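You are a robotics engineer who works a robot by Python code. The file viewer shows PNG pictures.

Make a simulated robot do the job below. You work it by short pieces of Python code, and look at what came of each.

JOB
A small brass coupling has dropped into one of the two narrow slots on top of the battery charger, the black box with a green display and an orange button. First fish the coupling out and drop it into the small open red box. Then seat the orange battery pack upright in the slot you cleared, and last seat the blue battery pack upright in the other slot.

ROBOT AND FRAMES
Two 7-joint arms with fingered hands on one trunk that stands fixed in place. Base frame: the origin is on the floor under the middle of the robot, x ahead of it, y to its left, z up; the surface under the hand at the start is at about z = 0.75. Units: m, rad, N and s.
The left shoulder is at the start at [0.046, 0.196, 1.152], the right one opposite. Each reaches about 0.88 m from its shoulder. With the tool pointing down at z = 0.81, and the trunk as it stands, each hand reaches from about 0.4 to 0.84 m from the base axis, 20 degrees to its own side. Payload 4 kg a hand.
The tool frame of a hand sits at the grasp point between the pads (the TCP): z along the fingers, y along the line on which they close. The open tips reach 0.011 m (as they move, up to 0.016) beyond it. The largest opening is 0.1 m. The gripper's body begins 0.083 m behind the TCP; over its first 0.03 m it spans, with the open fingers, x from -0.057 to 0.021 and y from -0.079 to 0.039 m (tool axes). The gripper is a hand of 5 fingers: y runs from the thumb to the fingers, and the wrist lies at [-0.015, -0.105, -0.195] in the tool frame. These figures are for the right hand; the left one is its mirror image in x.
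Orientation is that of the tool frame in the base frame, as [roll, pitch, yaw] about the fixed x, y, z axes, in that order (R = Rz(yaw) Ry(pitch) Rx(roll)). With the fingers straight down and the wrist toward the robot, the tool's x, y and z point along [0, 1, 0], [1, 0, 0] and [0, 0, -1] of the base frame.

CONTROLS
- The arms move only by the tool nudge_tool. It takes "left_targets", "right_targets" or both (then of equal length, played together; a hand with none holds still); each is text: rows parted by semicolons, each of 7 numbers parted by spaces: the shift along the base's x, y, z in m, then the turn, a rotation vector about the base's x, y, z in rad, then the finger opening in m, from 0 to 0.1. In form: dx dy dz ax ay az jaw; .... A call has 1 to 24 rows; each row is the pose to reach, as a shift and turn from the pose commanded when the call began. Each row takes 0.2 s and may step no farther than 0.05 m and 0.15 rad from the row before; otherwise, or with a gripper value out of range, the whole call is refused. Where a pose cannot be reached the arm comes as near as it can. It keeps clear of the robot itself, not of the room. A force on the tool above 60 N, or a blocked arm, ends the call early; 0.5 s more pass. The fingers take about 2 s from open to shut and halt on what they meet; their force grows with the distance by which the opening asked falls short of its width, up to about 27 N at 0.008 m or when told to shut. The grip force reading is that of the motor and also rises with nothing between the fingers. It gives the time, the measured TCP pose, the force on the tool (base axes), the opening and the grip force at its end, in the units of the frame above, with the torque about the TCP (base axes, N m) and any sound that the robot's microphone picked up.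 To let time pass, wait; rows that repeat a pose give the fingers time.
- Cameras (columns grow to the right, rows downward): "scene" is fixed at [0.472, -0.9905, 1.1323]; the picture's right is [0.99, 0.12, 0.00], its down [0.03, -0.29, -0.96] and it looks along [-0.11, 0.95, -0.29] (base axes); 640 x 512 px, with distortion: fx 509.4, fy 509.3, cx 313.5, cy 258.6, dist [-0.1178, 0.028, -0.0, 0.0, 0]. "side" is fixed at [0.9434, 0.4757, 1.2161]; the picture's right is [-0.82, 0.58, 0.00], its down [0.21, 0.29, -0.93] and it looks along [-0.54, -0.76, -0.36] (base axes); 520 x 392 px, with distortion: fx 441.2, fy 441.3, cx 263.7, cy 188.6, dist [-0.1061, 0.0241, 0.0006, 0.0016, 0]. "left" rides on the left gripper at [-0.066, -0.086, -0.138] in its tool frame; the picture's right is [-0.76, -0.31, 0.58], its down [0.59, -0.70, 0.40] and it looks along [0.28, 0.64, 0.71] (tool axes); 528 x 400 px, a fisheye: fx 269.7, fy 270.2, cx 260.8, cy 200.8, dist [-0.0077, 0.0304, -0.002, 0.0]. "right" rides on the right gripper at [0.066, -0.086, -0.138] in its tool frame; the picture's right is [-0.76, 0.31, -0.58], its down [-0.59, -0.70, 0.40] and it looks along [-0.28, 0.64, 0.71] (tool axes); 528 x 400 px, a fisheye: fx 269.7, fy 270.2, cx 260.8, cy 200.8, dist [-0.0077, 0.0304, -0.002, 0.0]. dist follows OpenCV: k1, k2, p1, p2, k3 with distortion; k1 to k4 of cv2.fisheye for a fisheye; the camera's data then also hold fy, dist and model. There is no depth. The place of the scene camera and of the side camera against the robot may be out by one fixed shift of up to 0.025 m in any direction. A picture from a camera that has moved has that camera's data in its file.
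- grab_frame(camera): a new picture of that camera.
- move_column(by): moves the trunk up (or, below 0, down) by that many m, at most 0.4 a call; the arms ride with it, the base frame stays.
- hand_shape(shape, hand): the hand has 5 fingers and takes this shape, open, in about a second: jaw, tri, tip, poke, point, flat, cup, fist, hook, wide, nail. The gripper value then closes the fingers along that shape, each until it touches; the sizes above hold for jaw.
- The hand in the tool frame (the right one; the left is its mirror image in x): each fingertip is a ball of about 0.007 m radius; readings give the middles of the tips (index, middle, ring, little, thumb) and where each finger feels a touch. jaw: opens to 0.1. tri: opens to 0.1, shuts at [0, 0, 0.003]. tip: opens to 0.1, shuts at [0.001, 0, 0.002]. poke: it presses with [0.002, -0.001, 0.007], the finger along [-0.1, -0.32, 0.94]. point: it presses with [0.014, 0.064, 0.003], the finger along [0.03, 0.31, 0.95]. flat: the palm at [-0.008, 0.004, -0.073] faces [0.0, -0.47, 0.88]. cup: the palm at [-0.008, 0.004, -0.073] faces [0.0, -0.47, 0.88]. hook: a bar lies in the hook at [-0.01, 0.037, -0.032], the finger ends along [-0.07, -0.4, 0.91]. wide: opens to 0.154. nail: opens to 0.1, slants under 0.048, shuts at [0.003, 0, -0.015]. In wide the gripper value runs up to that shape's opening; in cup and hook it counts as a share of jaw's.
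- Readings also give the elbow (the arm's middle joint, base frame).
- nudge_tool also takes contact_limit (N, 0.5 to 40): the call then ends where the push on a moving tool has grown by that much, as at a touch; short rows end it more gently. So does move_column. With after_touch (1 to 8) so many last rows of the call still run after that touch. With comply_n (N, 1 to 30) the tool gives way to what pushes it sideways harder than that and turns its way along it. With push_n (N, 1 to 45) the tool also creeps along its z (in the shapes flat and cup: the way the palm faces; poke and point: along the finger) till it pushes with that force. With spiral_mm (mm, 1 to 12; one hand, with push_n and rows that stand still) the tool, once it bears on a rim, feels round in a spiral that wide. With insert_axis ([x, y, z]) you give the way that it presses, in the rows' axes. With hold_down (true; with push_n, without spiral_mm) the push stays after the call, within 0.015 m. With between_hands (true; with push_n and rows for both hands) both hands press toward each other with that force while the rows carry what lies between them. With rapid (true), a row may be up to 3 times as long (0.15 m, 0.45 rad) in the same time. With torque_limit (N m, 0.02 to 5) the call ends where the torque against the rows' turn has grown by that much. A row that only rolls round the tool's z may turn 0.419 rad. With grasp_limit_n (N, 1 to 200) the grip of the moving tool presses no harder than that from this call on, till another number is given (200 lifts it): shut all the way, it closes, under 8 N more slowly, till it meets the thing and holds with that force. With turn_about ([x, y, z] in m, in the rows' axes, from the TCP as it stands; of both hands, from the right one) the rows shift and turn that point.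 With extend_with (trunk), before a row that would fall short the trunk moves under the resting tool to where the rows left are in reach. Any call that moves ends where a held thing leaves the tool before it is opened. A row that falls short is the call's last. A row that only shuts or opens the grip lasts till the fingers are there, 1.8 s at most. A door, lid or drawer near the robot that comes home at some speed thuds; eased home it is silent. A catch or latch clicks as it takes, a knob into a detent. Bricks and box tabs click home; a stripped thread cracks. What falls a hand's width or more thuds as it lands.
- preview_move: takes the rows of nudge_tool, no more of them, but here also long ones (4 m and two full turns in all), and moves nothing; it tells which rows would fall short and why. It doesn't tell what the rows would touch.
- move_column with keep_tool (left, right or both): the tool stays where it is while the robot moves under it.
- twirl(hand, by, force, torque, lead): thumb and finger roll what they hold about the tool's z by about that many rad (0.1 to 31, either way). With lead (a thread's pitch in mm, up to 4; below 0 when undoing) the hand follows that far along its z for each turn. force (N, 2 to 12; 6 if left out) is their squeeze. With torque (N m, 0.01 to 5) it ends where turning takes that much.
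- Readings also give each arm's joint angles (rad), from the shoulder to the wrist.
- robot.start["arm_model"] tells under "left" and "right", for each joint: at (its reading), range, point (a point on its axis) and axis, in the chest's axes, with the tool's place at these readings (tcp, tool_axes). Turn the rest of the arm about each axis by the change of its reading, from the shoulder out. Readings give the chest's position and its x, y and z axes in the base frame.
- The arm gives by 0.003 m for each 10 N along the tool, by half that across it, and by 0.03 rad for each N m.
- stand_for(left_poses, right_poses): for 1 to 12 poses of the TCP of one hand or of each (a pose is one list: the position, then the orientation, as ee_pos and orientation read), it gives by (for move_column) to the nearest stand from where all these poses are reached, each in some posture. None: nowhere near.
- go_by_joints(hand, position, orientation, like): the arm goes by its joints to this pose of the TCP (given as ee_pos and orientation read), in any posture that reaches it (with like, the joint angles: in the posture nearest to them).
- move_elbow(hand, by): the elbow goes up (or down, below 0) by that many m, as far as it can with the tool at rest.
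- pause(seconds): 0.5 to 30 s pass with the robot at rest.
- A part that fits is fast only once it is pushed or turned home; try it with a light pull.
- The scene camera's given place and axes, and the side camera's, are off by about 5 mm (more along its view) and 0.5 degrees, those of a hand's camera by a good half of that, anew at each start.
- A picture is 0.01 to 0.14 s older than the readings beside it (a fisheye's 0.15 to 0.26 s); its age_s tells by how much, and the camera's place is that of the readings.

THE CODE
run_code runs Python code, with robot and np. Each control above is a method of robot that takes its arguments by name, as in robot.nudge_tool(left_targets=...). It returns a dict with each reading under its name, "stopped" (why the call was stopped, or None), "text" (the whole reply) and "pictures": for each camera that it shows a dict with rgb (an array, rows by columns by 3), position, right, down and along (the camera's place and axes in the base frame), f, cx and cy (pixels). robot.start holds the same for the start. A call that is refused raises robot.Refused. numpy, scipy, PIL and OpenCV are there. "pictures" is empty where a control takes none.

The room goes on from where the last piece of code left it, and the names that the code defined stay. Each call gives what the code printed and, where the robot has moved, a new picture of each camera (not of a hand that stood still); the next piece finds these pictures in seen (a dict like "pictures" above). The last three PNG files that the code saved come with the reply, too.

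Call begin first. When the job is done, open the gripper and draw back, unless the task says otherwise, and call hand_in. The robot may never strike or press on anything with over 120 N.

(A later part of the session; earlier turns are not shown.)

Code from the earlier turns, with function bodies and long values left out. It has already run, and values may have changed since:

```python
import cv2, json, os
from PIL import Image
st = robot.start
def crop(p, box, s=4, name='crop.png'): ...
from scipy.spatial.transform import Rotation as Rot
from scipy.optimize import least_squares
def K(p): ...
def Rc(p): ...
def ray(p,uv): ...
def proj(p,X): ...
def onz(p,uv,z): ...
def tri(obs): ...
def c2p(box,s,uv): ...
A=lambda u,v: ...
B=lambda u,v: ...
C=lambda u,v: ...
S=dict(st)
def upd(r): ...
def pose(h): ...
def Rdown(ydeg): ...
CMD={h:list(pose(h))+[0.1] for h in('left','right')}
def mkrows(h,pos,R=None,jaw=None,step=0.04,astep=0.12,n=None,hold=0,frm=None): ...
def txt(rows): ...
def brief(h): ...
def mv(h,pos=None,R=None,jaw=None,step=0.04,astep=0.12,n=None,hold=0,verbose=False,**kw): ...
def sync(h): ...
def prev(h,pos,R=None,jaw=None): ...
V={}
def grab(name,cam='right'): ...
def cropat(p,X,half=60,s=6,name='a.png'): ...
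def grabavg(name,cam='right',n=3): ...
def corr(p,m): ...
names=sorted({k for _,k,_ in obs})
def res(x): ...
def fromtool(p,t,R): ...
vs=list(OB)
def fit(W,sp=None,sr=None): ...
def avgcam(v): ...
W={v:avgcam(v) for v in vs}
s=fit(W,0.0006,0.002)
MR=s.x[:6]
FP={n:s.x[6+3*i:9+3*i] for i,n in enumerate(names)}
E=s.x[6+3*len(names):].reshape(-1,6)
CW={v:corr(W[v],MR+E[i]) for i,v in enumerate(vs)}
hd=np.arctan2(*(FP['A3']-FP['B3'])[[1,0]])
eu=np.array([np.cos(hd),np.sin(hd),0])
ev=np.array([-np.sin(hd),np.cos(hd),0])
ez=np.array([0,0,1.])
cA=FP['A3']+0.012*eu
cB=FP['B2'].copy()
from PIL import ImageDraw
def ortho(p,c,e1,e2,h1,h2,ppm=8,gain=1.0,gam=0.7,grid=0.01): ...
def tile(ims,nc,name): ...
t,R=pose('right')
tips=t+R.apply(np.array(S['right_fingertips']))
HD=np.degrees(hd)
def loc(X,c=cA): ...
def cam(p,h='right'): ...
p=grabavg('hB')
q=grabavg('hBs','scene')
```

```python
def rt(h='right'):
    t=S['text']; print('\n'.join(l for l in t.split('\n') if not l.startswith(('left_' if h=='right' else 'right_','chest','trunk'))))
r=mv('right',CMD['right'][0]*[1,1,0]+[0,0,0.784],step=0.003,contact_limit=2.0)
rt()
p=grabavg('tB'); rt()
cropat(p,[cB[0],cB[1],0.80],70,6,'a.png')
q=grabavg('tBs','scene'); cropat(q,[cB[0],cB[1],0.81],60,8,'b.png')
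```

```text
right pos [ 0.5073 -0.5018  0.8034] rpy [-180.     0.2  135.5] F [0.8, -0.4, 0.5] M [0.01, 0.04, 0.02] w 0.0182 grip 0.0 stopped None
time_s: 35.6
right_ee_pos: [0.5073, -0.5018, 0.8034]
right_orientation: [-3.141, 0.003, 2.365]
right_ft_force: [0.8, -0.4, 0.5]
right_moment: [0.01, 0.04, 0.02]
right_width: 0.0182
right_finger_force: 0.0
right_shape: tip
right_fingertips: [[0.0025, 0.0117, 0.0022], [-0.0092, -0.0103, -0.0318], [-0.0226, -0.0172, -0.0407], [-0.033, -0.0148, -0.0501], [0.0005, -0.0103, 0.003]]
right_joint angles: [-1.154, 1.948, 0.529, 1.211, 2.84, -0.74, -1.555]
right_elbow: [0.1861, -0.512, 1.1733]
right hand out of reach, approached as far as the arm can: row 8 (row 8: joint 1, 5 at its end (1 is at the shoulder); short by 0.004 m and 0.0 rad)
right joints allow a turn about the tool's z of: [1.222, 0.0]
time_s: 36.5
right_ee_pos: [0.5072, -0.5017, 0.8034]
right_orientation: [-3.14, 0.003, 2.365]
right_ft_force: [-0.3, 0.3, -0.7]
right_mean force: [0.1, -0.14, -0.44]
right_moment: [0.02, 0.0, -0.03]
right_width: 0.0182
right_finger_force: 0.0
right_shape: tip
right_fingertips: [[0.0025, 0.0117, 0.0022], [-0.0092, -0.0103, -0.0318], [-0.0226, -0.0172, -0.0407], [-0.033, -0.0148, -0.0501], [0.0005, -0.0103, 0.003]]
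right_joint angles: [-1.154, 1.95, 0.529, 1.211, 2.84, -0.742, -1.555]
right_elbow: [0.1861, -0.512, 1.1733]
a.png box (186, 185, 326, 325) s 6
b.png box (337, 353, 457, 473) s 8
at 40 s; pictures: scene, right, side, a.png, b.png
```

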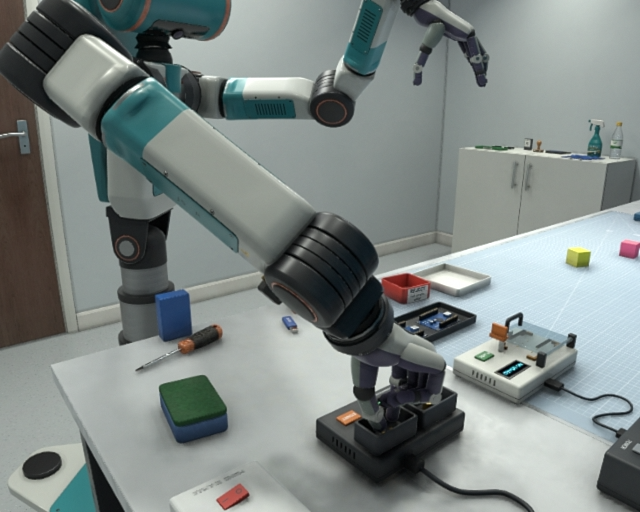

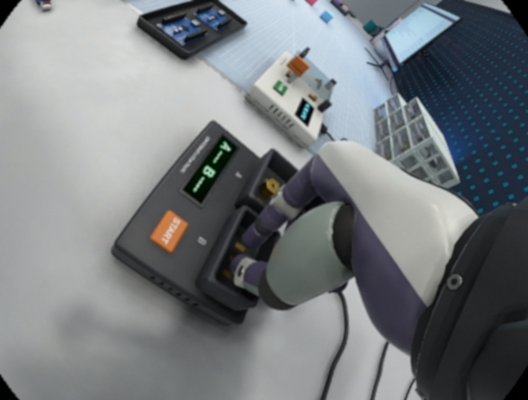

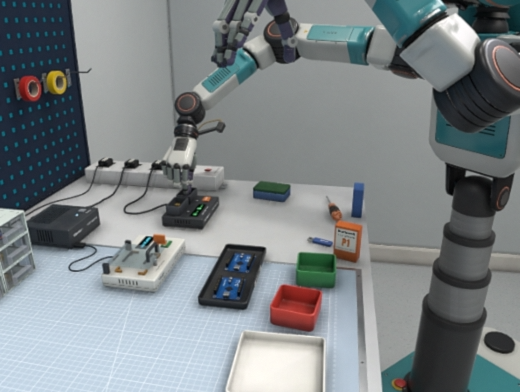

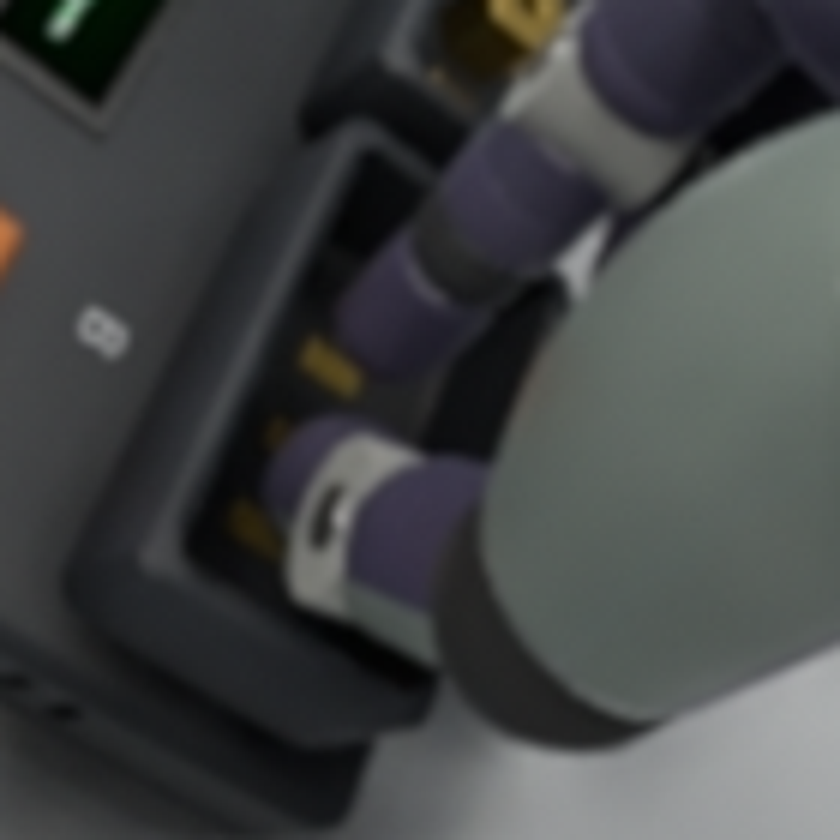

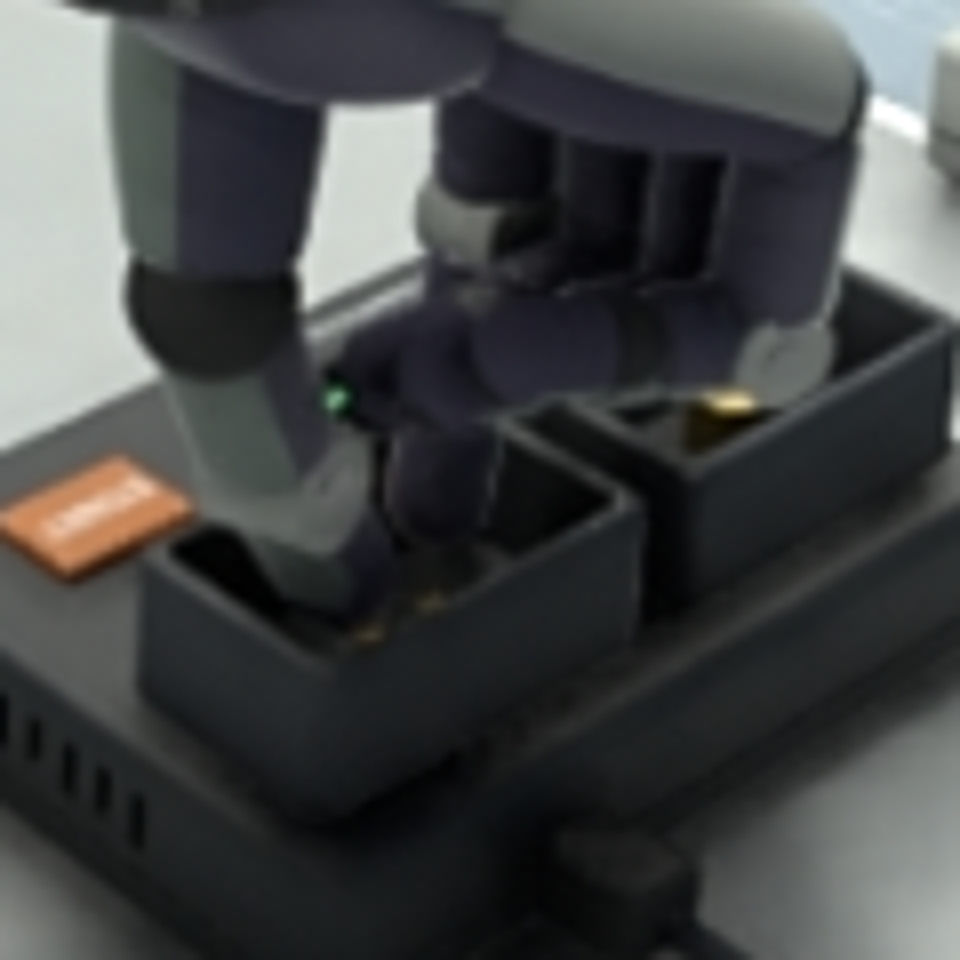

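```python
_mv=mv
def mv(h,*a,**k):
    r=_mv(h,*a,**k)
    if 'out of reach' in r['text']:
        print('!! REACH:',[l for l in r['text'].split('\n') if 'reach' in l]); sync(h)
    return r
sync('right')
mv('right',CMD['right'][0]+[0,0,0.08],step=0.015)
AM=st['arm_model']
def fk(h,q,chest=None,full=False):
    m=AM[h]; Rr=np.eye(3); t=np.zeros(3); pts=[]
    for i in range(7):
        a=np.array(m['axis'][i]); a/=np.linalg.norm(a); p=np.array(m['point'][i])
        pts.append(Rr@p+t)
        Ri=Rot.from_rotvec(a*(q[i]-m['at'][i])).as_matrix()
        t=t+Rr@(p-Ri@p); Rr=Rr@Ri
    tcp=Rr@np.array(m['tcp'])+t; T=Rr@np.array(m['tool_axes']).T
    cp,ca=chest if chest else (np.array(S['chest position']),np.array(S['chest axes']).T)
    if full: return cp+ca@tcp, ca@T, [cp+ca@p for p in pts]
    return cp+ca@tcp, ca@T
print(fk('right',S['right_joint angles'])[0],pose('right')[0])
def iks(h,pos,R,dz=0,n=40,seed=0,q0s=None):
    rg=np.array(AM[h]['range']); rng=np.random.default_rng(seed); out=[]
    ch=(np.array(S['chest position'])+[0,0,dz],np.array(S['chest axes']).T)
    mid=rg.mean(1); hw=(rg[:,1]-rg[:,0])/2
    for q0 in (q0s if q0s is not None else [rng.uniform(rg[:,0],rg[:,1]) for _ in range(n)]):
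        def f(q):
            p,T=fk(h,q,ch); return np.r_[(p-pos)*30,(Rot.from_matrix(T)*R.inv()).as_rotvec()*10,0.15*((q-mid)/hw)**3]
        s=least_squares(f,np.clip(q0,rg[:,0]+1e-3,rg[:,1]-1e-3),bounds=(rg[:,0],rg[:,1]),max_nfev=60)
        if np.linalg.norm(s.fun[:6])<0.05 and not any(np.abs(s.x-o).max()<0.25 for o in out): out.append(s.x)
    for q in out:
        print('  q',np.round(q,2),'margin %.2f'%np.min(np.minimum(q-rg[:,0],rg[:,1]-q)),'elbow',np.round(fk(h,q,ch,True)[2][3],2))
    return out
for nm,pos,y in(('A',[0.559,-0.451,0.79],45),('B',[0.508,-0.502,0.79],45)):
    print(nm); iks('right',np.array(pos),Rdown(y),n=20)
```

```text
right pos [ 0.5063 -0.5023  0.8842] rpy [-179.9    0.3  135.5] F [-0.1, 0.8, -0.5] M [-0.01, 0.0, -0.02] w 0.0182 grip 0.0 stopped None
[ 0.5058 -0.5028  0.8844] [ 0.5063 -0.5023  0.8842]
A
  q [ 1.46  0.09  1.84  1.13 -0.93 -1.59 -2.13] margin 0.42 elbow [ 0.38 -0.26  1.08]
  q [ 0.95  1.11 -1.01  1.13 -1.23  0.98  2.08] margin 0.92 elbow [ 0.19 -0.49  1.06]
  q [ 0.71  0.99 -0.53  1.13  1.62 -1.15 -1.02] margin 0.86 elbow [ 0.18 -0.48  1.01]
  q [ 1.11  1.14 -1.28  1.13 -1.09  0.9   2.04] margin 0.96 elbow [ 0.19 -0.5   1.08]
  q [1.6  0.15 2.08 1.13 1.96 1.45 0.93] margin 0.48 elbow [ 0.38 -0.28  1.13]
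B
  q [ 1.49  0.22  1.92  1.17 -1.04 -1.63 -2.28] margin 0.38 elbow [ 0.37 -0.3   1.09]
  q [-1.12  2.15  0.15  1.17  0.27  0.73  1.24] margin 0.04 elbow [ 0.23 -0.48  1.2 ]
  q [ 0.76  1.23 -0.86  1.17 -1.15  1.01  1.96] margin 1.00 elbow [ 0.15 -0.51  1.06]
  q [-1.11  2.3  -0.1   1.17 -2.47 -0.81 -2.12] margin 0.04 elbow [ 0.27 -0.45  1.21]
  q [ 0.51  1.08 -0.33  1.17  1.68 -1.19 -1.12] margin 0.81 elbow [ 0.14 -0.49  1.01]
  q [ 0.98  1.27 -1.19  1.17 -1.    0.93  1.91] margin 1.08 elbow [ 0.15 -0.52  1.09]
  q [1.62 0.27 2.11 1.17 1.89 1.5  0.8 ] margin 0.46 elbow [ 0.37 -0.31  1.13]
at 44 s; pictures: scene, right, side
```

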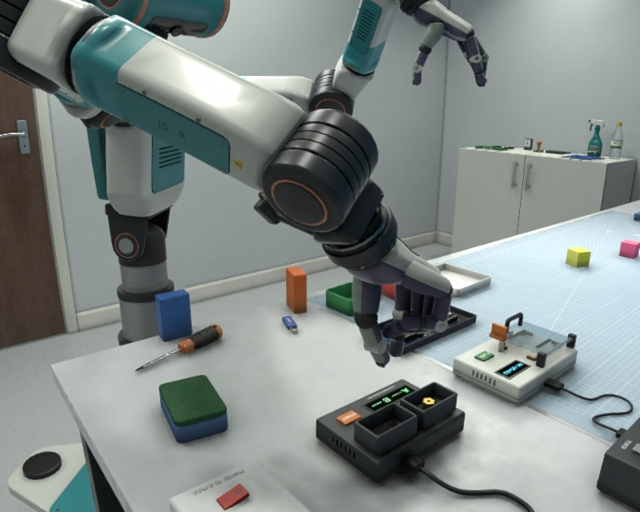

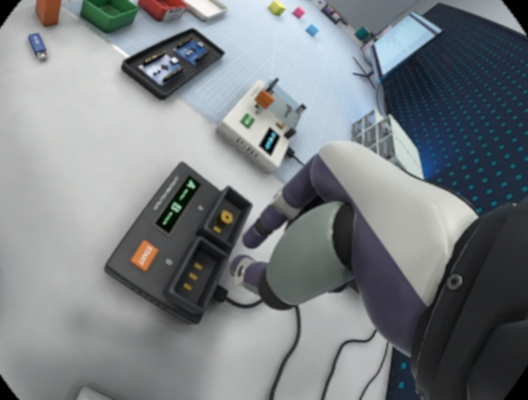

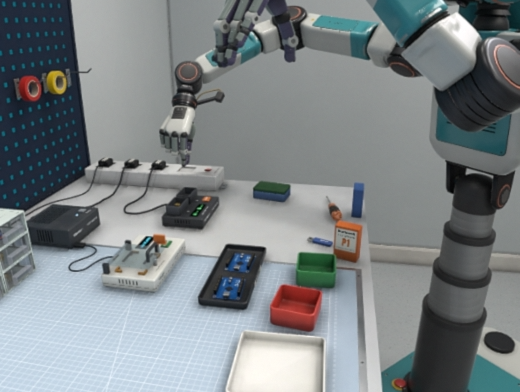

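```python
mv('right',[0.53,-0.46,0.98],Rdown(HD))
qs=iks('right',np.array([0.53,-0.46,0.98]),Rdown(HD),q0s=[np.array([0.71,0.99,-0.53,1.13,1.62,-1.15,-1.02])])
qa=np.array(S['right_joint angles']); print(qa)
for a in np.linspace(0,1,9):
    p,T,pts=fk('right',qa+(qs[0]-qa)*a,None,True); print(np.round(p,3),np.round(T[:,2],2),'elbow',np.round(pts[3],2),'wrist',np.round(pts[5],2))
```

```text
right pos [ 0.5295 -0.4611  0.9795] rpy [-180.     0.1  134.9] F [-0.3, 0.2, -0.3] M [0.0, 0.02, 0.01] w 0.0182 grip 0.0 stopped None
  q [ 1.18  1.3  -0.88  1.38  1.85 -1.3  -0.79] margin 0.70 elbow [ 0.15 -0.52  1.12]
[-0.609  1.953  0.421  1.391  2.491 -0.93  -1.056]
[ 0.528 -0.461  0.982] [ 0. -0. -1.] elbow [ 0.15 -0.51  1.24] wrist [ 0.46 -0.55  1.18]
[ 0.502 -0.507  0.996] [ 0.01 -0.02 -1.  ] elbow [ 0.12 -0.52  1.24] wrist [ 0.43 -0.58  1.19]
[ 0.478 -0.538  0.997] [ 0.02 -0.01 -1.  ] elbow [ 0.09 -0.53  1.22] wrist [ 0.4  -0.61  1.19]
[ 0.461 -0.553  0.988] [ 0.02  0.01 -1.  ] elbow [ 0.08 -0.54  1.2 ] wrist [ 0.38 -0.63  1.18]
[ 0.456 -0.553  0.975] [ 0.01  0.04 -1.  ] elbow [ 0.07 -0.54  1.17] wrist [ 0.38 -0.63  1.17]
[ 0.462 -0.54   0.963] [ 0.01  0.06 -1.  ] elbow [ 0.08 -0.54  1.15] wrist [ 0.38 -0.63  1.15]
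[ 0.479 -0.518  0.958] [-0.    0.07 -1.  ] elbow [ 0.1  -0.54  1.13] wrist [ 0.41 -0.61  1.15]
[ 0.503 -0.49   0.963] [-0.01  0.05 -1.  ] elbow [ 0.12 -0.53  1.12] wrist [ 0.44 -0.58  1.15]
[ 0.53 -0.46  0.98] [ 0. -0. -1.] elbow [ 0.15 -0.52  1.12] wrist [ 0.47 -0.55  1.17]
at 48 s; pictures: scene, right, side
```

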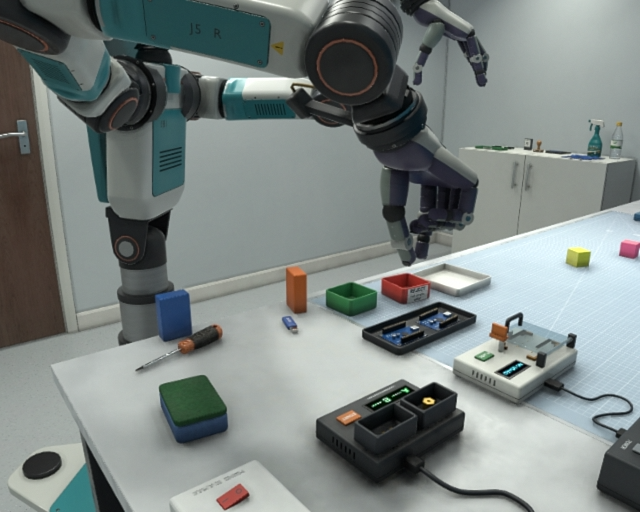

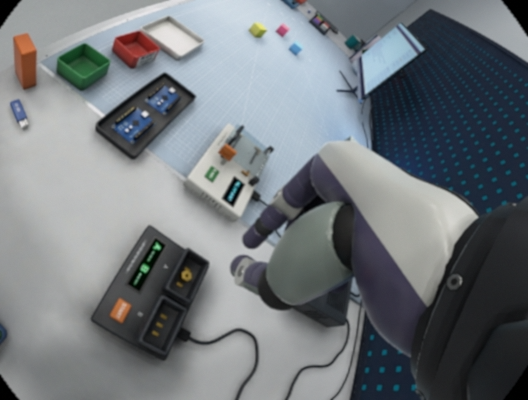

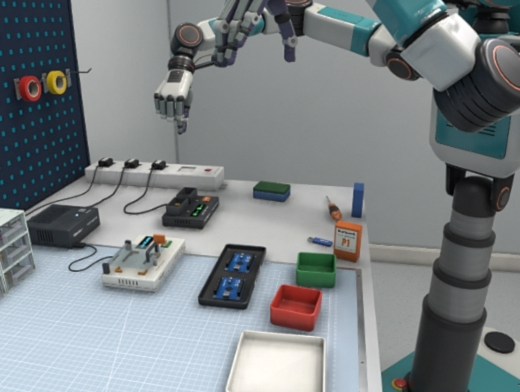

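```python
def gbj(h,pos,R,like):
    r=upd(robot.go_by_joints(hand=h,position=[float(x) for x in pos],orientation=[float(x) for x in R.as_euler('xyz')],like=[float(x) for x in like]))
    CMD[h]=[np.array(pos,float),R,CMD[h][2]]; brief(h); print(S[h+'_joint angles'],S[h+'_elbow']); return r
gbj('right',[0.53,-0.46,0.98],Rdown(HD),qs[0])
mv('right',[cB[0],cB[1],0.87],Rdown(HD))
mv('right',[cB[0],cB[1],0.825],step=0.015,hold=2)
p=grabavg('hB2'); rt()
def chk(p,names=('LA','LB','btn','B1','B2','B3','hole')):
    c=cam(p); return {n:proj(c,FP[n])[0] for n in names}
def overlay(p,pts,X,half=70,s=6,name='a.png',gam=0.75):
    u=proj(p,X)[0]; box=(int(round(u[0]))-half,int(round(u[1]))-half,int(round(u[0]))+half,int(round(u[1]))+half)
    im=Image.fromarray(((p['rgb']/255.)**gam*255).astype(np.uint8)).crop(box).resize((2*half*s,2*half*s),Image.BICUBIC); d=ImageDraw.Draw(im)
    for uv in proj(p,pts):
        x=(uv[0]-box[0]+0.5)*s-0.5; y=(uv[1]-box[1]+0.5)*s-0.5
        d.line([(x-5,y),(x+5,y)],fill=(255,0,0)); d.line([(x,y-5),(x,y+5)],fill=(255,0,0))
    im.save(name); print(name,'box',box,'s',s); return box
overlay(cam(p),list(FP.values()),[cB[0]-0.01,cB[1]+0.02,0.79],80,6,'a.png')
```

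```text
right pos [ 0.5304 -0.4608  0.9793] rpy [-179.8   -0.1  135.4] F [0.1, 0.3, 0.2] M [-0.01, -0.03, -0.03] w 0.0182 grip 0.0 stopped None
[1.108, 1.288, -0.791, 1.382, 1.824, -1.323, -0.784] [0.156, -0.5188, 1.111]
right pos [ 0.5092 -0.5024  0.8707] rpy [180.   -0.1 135.4] F [0.0, -0.9, 0.1] M [0.02, 0.01, -0.03] w 0.0182 grip 0.1 stopped None
right pos [ 0.5088 -0.5015  0.8255] rpy [-179.9    0.   135.4] F [-0.1, 0.3, -0.1] M [-0.02, 0.01, 0.01] w 0.0182 grip 0.0 stopped None
time_s: 57.6
right_ee_pos: [0.5088, -0.502, 0.8255]
right_orientation: [-3.136, -0.001, 2.36]
right_ft_force: [-0.1, 0.3, 0.2]
right_mean force: [0.03, 0.17, 0.31]
right_moment: [0.0, 0.0, 0.0]
right_width: 0.0182
right_finger_force: 0.0
right_shape: tip
right_fingertips: [[0.0025, 0.0117, 0.0022], [-0.0092, -0.0103, -0.0318], [-0.0226, -0.0172, -0.0407], [-0.033, -0.0148, -0.0501], [0.0005, -0.0103, 0.003]]
right_joint angles: [0.843, 1.292, -0.892, 1.229, 1.997, -1.047, -1.119]
right_elbow: [0.139, -0.5193, 1.0827]
a.png box (127, 159, 287, 319) s 6
at 59 s; pictures: scene, right, side, a.png
```

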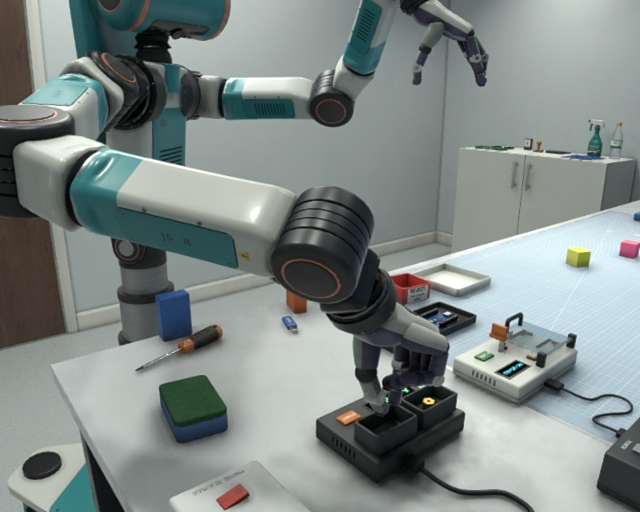

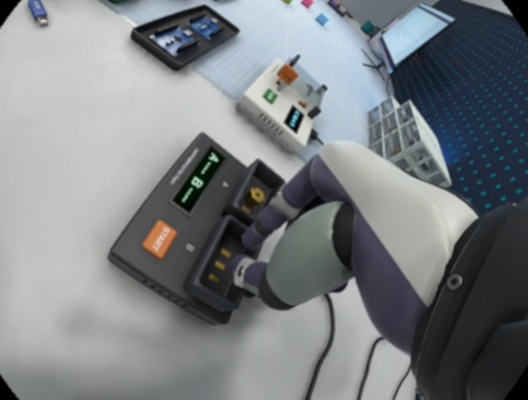

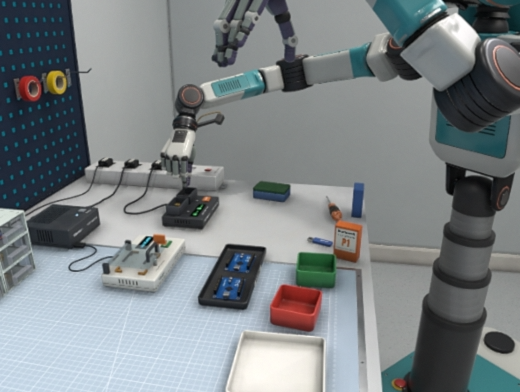

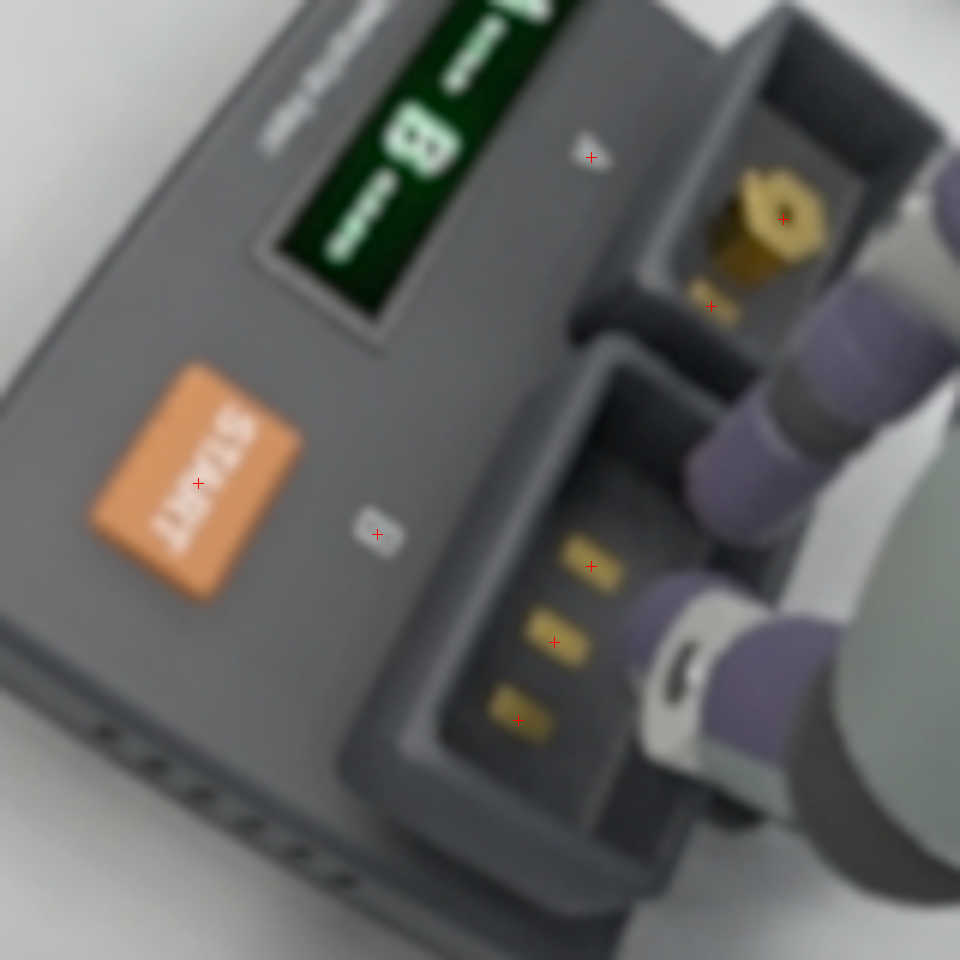

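```python
r=mv('right',CMD['right'][0]*[1,1,0]+[0,0,0.784],step=0.002,contact_limit=2.0)
rt()
p=grabavg('tB'); rt()
overlay(cam(p),list(FP.values()),[cB[0]-0.01,cB[1]+0.02,0.79],80,6,'a.png')
q=grabavg('tBs','scene'); cropat(q,[cB[0],cB[1],0.81],60,8,'b.png')
```

```text
right pos [ 0.5079 -0.5022  0.7963] rpy [-179.7   -0.1  135.2] F [-0.8, -0.4, -0.7] M [-0.04, -0.03, 0.01] w 0.0193 grip 0.1 stopped stopped in row 17 (right hand): the force on the tool changed by as much as was asked; the commanded pose now lies on the row's line, as far along as the tool got
time_s: 64.8
right_ee_pos: [0.5079, -0.5022, 0.7963]
right_orientation: [-3.136, -0.001, 2.36]
right_ft_force: [-0.8, -0.4, -0.7]
right_moment: [-0.04, -0.03, 0.01]
right_width: 0.0193
right_finger_force: 0.1
right_shape: tip
right_fingertips: [[0.0025, 0.0117, 0.0022], [-0.0092, -0.0103, -0.0318], [-0.0226, -0.0172, -0.0407], [-0.033, -0.0148, -0.0501], [-0.0001, -0.0116, 0.0032]]
right_joint angles: [0.799, 1.255, -0.89, 1.187, 2.005, -1.012, -1.166]
right_elbow: [0.1432, -0.5161, 1.0675]
right joints allow a turn about the tool's z of: [4.014, -0.873]
stopped in row 17 (right hand): the force on the tool changed by as much as was asked; the commanded pose now lies on the row's line, as far along as the tool got
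time_s: 65.7
right_ee_pos: [0.5077, -0.5029, 0.7951]
right_orientation: [-3.136, -0.001, 2.36]
right_ft_force: [0.3, -0.5, 1.8]
right_mean force: [-0.35, 0.07, 0.18]
right_moment: [0.0, -0.02, -0.03]
right_width: 0.0192
right_finger_force: 0.1
right_shape: tip
right_fingertips: [[0.0025, 0.0117, 0.0022], [-0.0092, -0.0103, -0.0318], [-0.0226, -0.0172, -0.0407], [-0.033, -0.0148, -0.0501], [-0.0003, -0.0109, 0.0019]]
right_touch: [-, -, -, -, [0.0027, -0.0134, 0.0127]]
right_joint angles: [0.796, 1.257, -0.89, 1.189, 2.007, -1.011, -1.168]
right_elbow: [0.1442, -0.5141, 1.0648]
a.png box (148, 145, 308, 305) s 6
b.png box (337, 353, 457, 473) s 8
at 69 s; pictures: scene, right, side, a.png, b.png
```

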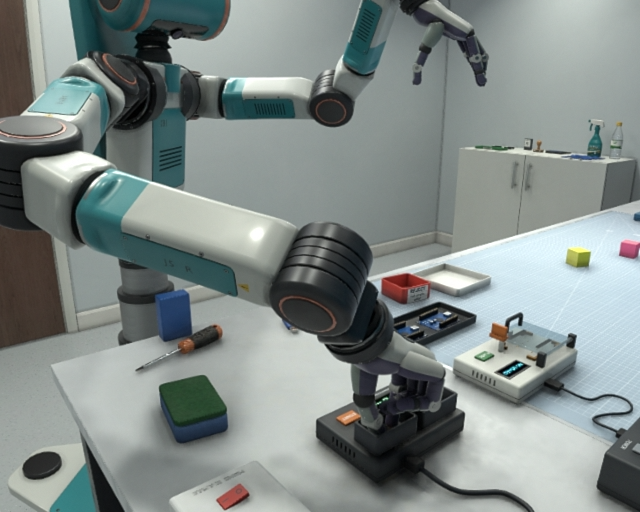

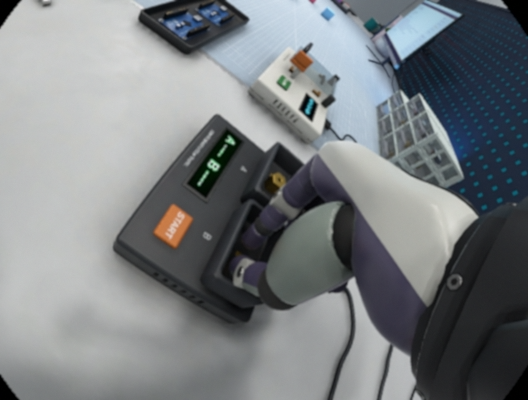

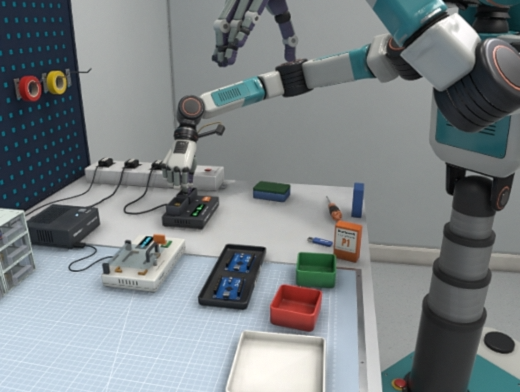

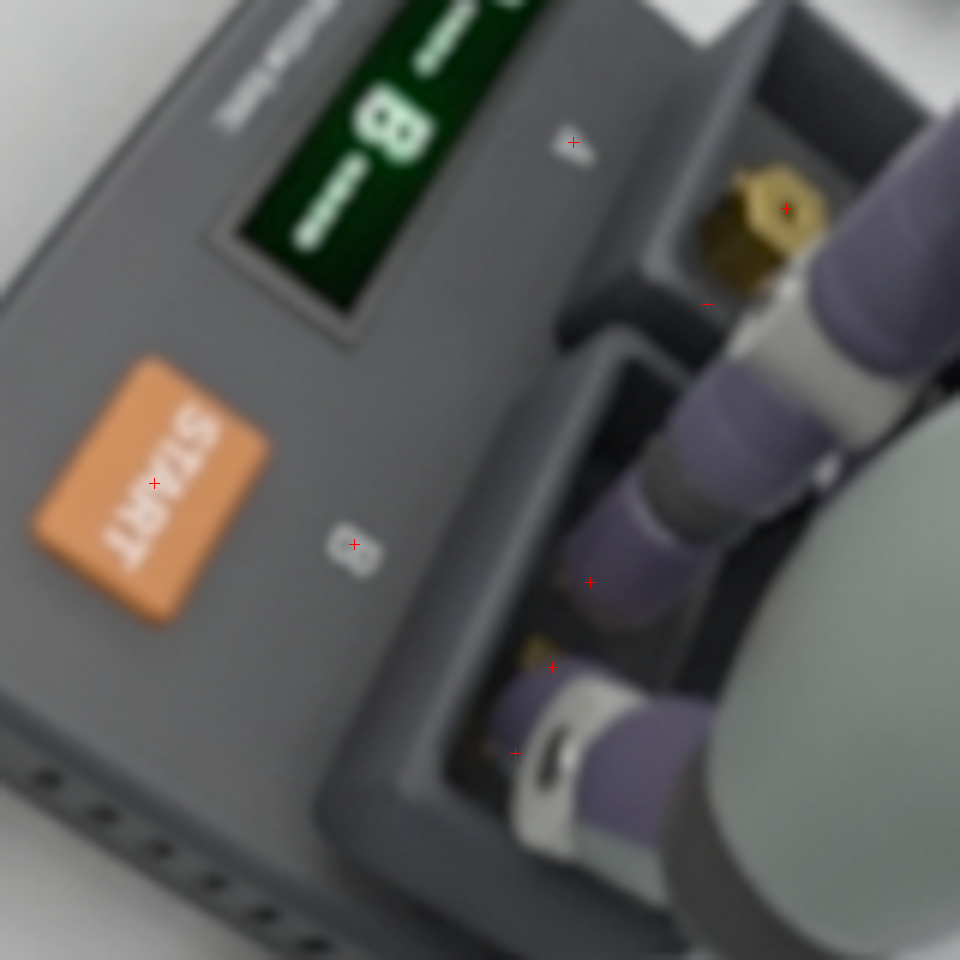

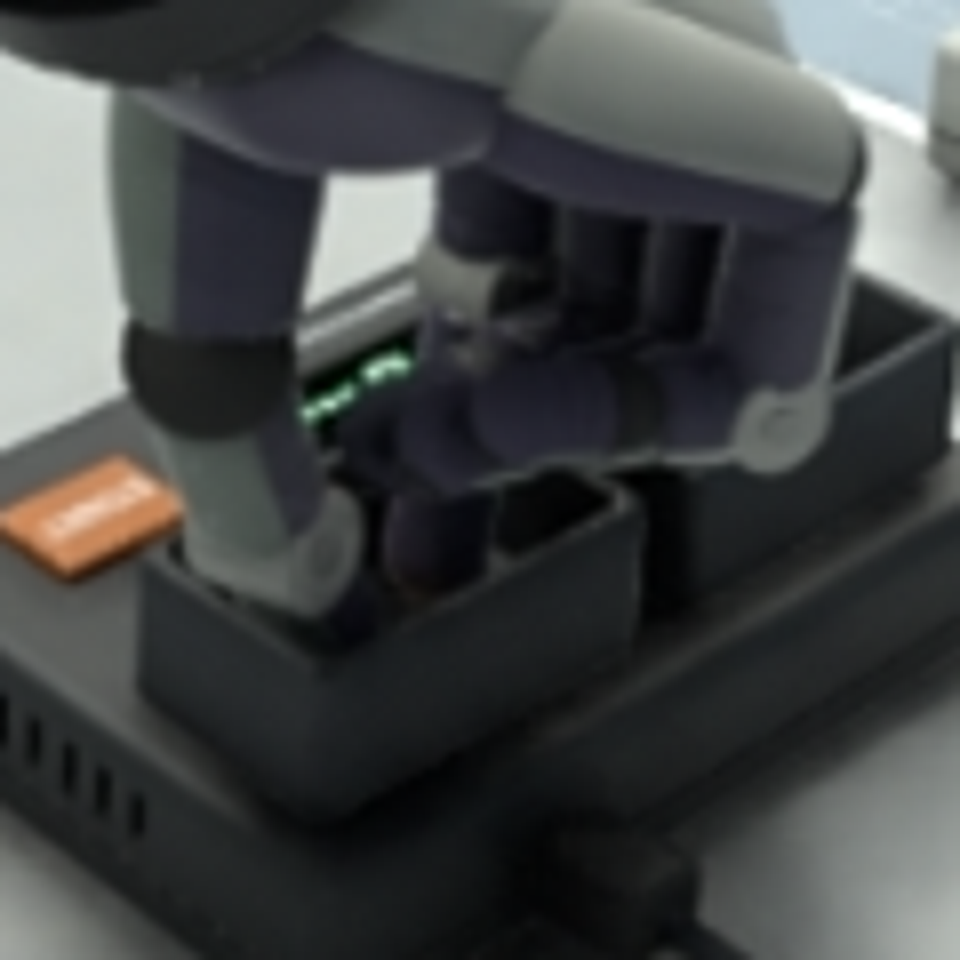

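```python
def state(c=cB,h='right'):
    t,R=pose(h); f=np.array(S[h+'_fingertips']); W_=t+R.apply(f)
    tc=S.get(h+'_touch') if (h+'_touch') in S['text'] else None
    tl=None
    if tc is not None:
        tl=[(i,np.round(loc(t+R.apply(np.array(x,float)),c)*1000,1).tolist()) for i,x in enumerate(tc) if x is not None and not isinstance(x,str)]
    print('tcp',np.round(loc(t,c)*1000,1),'idx',np.round(loc(W_[0],c)*1000,1),'thb',np.round(loc(W_[4],c)*1000,1),'F',S.get(h+'_mean force') if 'mean force' in S['text'] else S[h+'_ft_force'],'grip',S[h+'_finger_force'],'w',S[h+'_width'],'touch',tl)
    return tl
print(repr(S['right_touch']))
import io,contextlib
def q(f,*a,**k):
    with contextlib.redirect_stdout(io.StringIO()) as b: r=f(*a,**k)
    if '!!' in b.getvalue(): print(b.getvalue())
    if r['stopped']: print('stopped:',r['stopped'][:90])
    return r
q(mv,'right',CMD['right'][0]+[0,0,0.002],hold=2); state()
for i in range(8):
    q(mv,'right',CMD['right'][0]-0.001*eu,hold=3)
    if state(): break
```

```text
[None, None, None, None, [0.0037, -0.0144, 0.0119]]
tcp [ -1.1   1.  799. ] idx [ 10.6   3.5 796.7] thb [-12.8   0.9 796.5] F [0.07, 0.02, 0.03] grip 0.0 w 0.0185 touch None
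tcp [ -1.2   0.9 799.1] idx [ 10.5   3.4 796.8] thb [-12.9   0.8 796.6] F [0.3, -0.2, 0.03] grip 0.1 w 0.0185 touch None
tcp [ -2.2  -0.1 798.2] idx [  9.5   2.4 796. ] thb [-13.9  -0.2 795.6] F [0.07, -0.01, 0.0] grip 0.1 w 0.0185 touch None
tcp [ -3.3  -0.  798.1] idx [  8.4   2.5 795.9] thb [-15.   -0.1 795.5] F [0.09, 0.28, -0.25] grip 0.1 w 0.0185 touch [(4, [-27.9, -0.6, 804.2])]
at 75 s; pictures: scene, side
```

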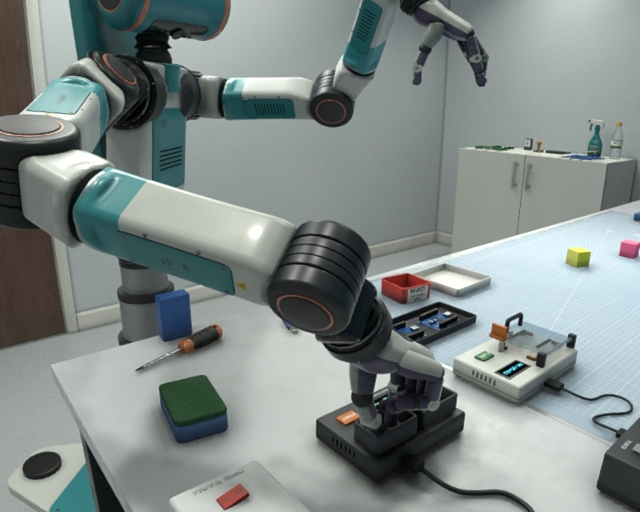

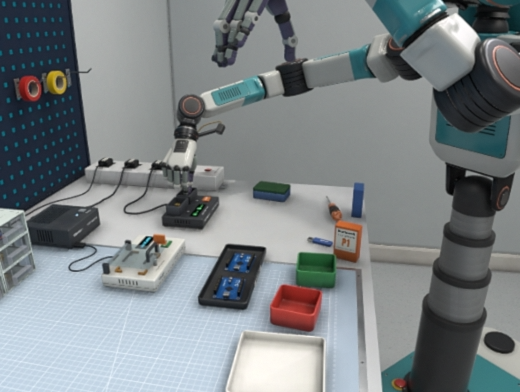

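```python
q(mv,'right',CMD['right'][0]+0.008*eu,step=0.002,hold=2); state()
for i in range(8):
    q(mv,'right',CMD['right'][0]+0.001*eu,hold=3)
    if state(): break
q(mv,'right',CMD['right'][0]-0.005*eu,step=0.002,hold=1); state()
q(mv,'right',CMD['right'][0]+[0,0,0.04],step=0.008,hold=1); state()
for j in (0.03,0.024,0.020,0.016):
    q(mv,'right',jaw=j,hold=8); f=np.array(S['right_fingertips']); print(j,S['right_width'],f[0],f[4],f[0,1]-f[4,1])
```

```text
tcp [  4.4  -0.8 799.4] idx [ 16.1   1.7 797.2] thb [ -6.5   0.1 796.3] F [-0.18, 0.09, -0.23] grip 0.0 w 0.0186 touch None
tcp [  4.9   0.  797.4] idx [ 16.6   2.5 795.2] thb [ -6.    0.9 794.3] F [0.15, -0.11, 0.12] grip 0.0 w 0.0186 touch None
tcp [  7.1  -2.1 797.5] idx [ 18.8   0.4 795.3] thb [ -3.8  -1.2 794.4] F [-0.43, 0.22, 0.52] grip 0.0 w 0.0186 touch None
tcp [  8.2  -1.3 798.7] idx [ 17.    1.  796.8] thb [ -2.3  -1.8 795.8] F [-1.12, -1.18, 0.34] grip 0.1 w 0.0185 touch [(0, [26.9, 2.1, 804.9])]
tcp [  2.8   0.2 798.6] idx [ 14.2   1.3 796.2] thb [ -7.7  -0.3 795.7] F [-0.6, 0.0, 0.5] grip 0.0 w 0.0064 touch None
tcp [  4.   -1.5 838.1] idx [ 15.4  -0.5 835.7] thb [ -6.5  -2.1 835.2] F [-0.4, -0.1, 0.0] grip 0.1 w 0.0064 touch None
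0.03 0.0265 [0.0003 0.0214 0.0046] [-0.0007 -0.0233  0.0022] 0.044700000000000004
0.024 0.0268 [0.0011 0.0196 0.0041] [ 0.0002 -0.0192  0.0027] 0.0388
0.02 0.0242 [0.0007 0.0165 0.0032] [-0.0005 -0.0179  0.0029] 0.0344
0.016 0.0212 [0.0017 0.0151 0.0022] [ 0.     -0.0155  0.0028] 0.030600000000000002
at 99 s; pictures: scene, right, side
```

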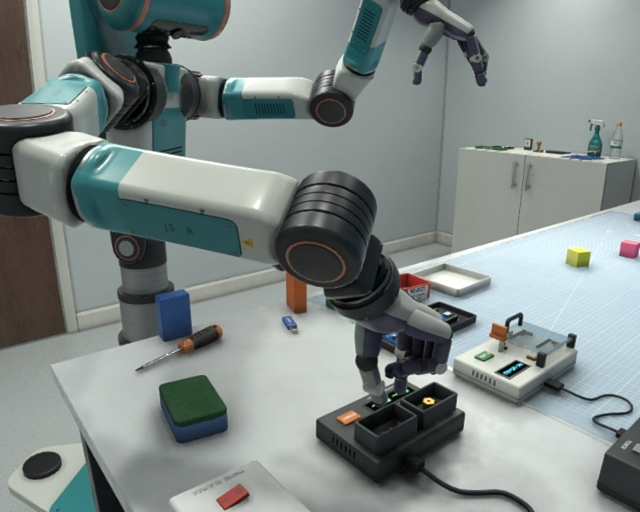

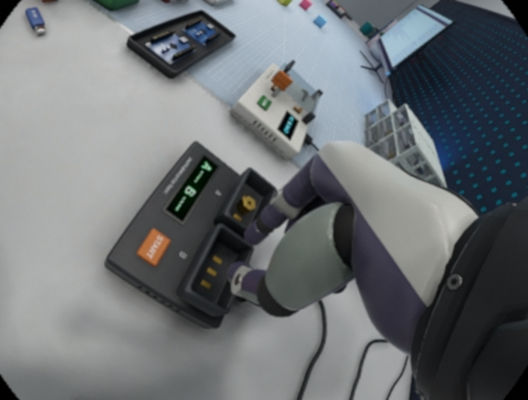

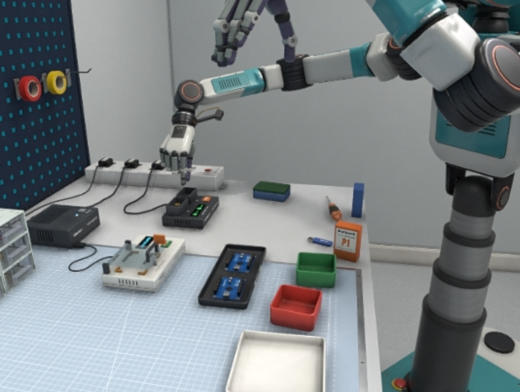

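```python
q(mv,'right',jaw=0.024,hold=5)
tgt=FP['hole']+0.0005*eu-0.0008*ev
q(mv,'right',[tgt[0],tgt[1],0.838],Rdown(HD),jaw=0.017,step=0.02,hold=6); state(cA)
q(mv,'right',[tgt[0],tgt[1],0.820],step=0.005,hold=2); state(cA)
p=grabavg('hA'); state(cA); print(S['right_fingertips'])
overlay(cam(p),list(FP.values()),[cA[0]-0.02,cA[1]+0.0,0.79],80,6,'a.png')
qq=grabavg('hAs','scene'); cropat(qq,[cA[0]-0.01,cA[1],0.81],50,9,'b.png')
qq=grabavg('hAd','side'); cropat(qq,[cA[0]-0.01,cA[1],0.81],40,10,'c.png')
```

```text
tcp [  0.3  -0.7 835.1] idx [ 16.   -0.1 832.1] thb [-16.8  -0.6 832.2] F [0.14, -0.01, 0.15] grip 0.2 w 0.0238 touch None
tcp [  0.7  -0.8 820. ] idx [ 16.4  -0.1 817. ] thb [-16.4  -0.7 817.1] F [0.39, 0.19, -0.27] grip 0.0 w 0.0238 touch None
tcp [  0.8  -0.5 819.9] idx [ 16.5   0.2 816.8] thb [-16.3  -0.4 817.1] F [0.04, -0.01, -0.24] grip 0.1 w 0.0238 touch None
[[0.0006, 0.0157, 0.0031], [-0.0096, -0.0116, -0.0319], [-0.0239, -0.0174, -0.0408], [-0.0333, -0.0158, -0.049], [0.0001, -0.0171, 0.0028]]
a.png box (128, 188, 288, 348) s 6
b.png box (380, 340, 480, 440) s 9
c.png box (136, 159, 216, 239) s 10
at 111 s; pictures: scene, right, side, a.png, b.png, c.png
```

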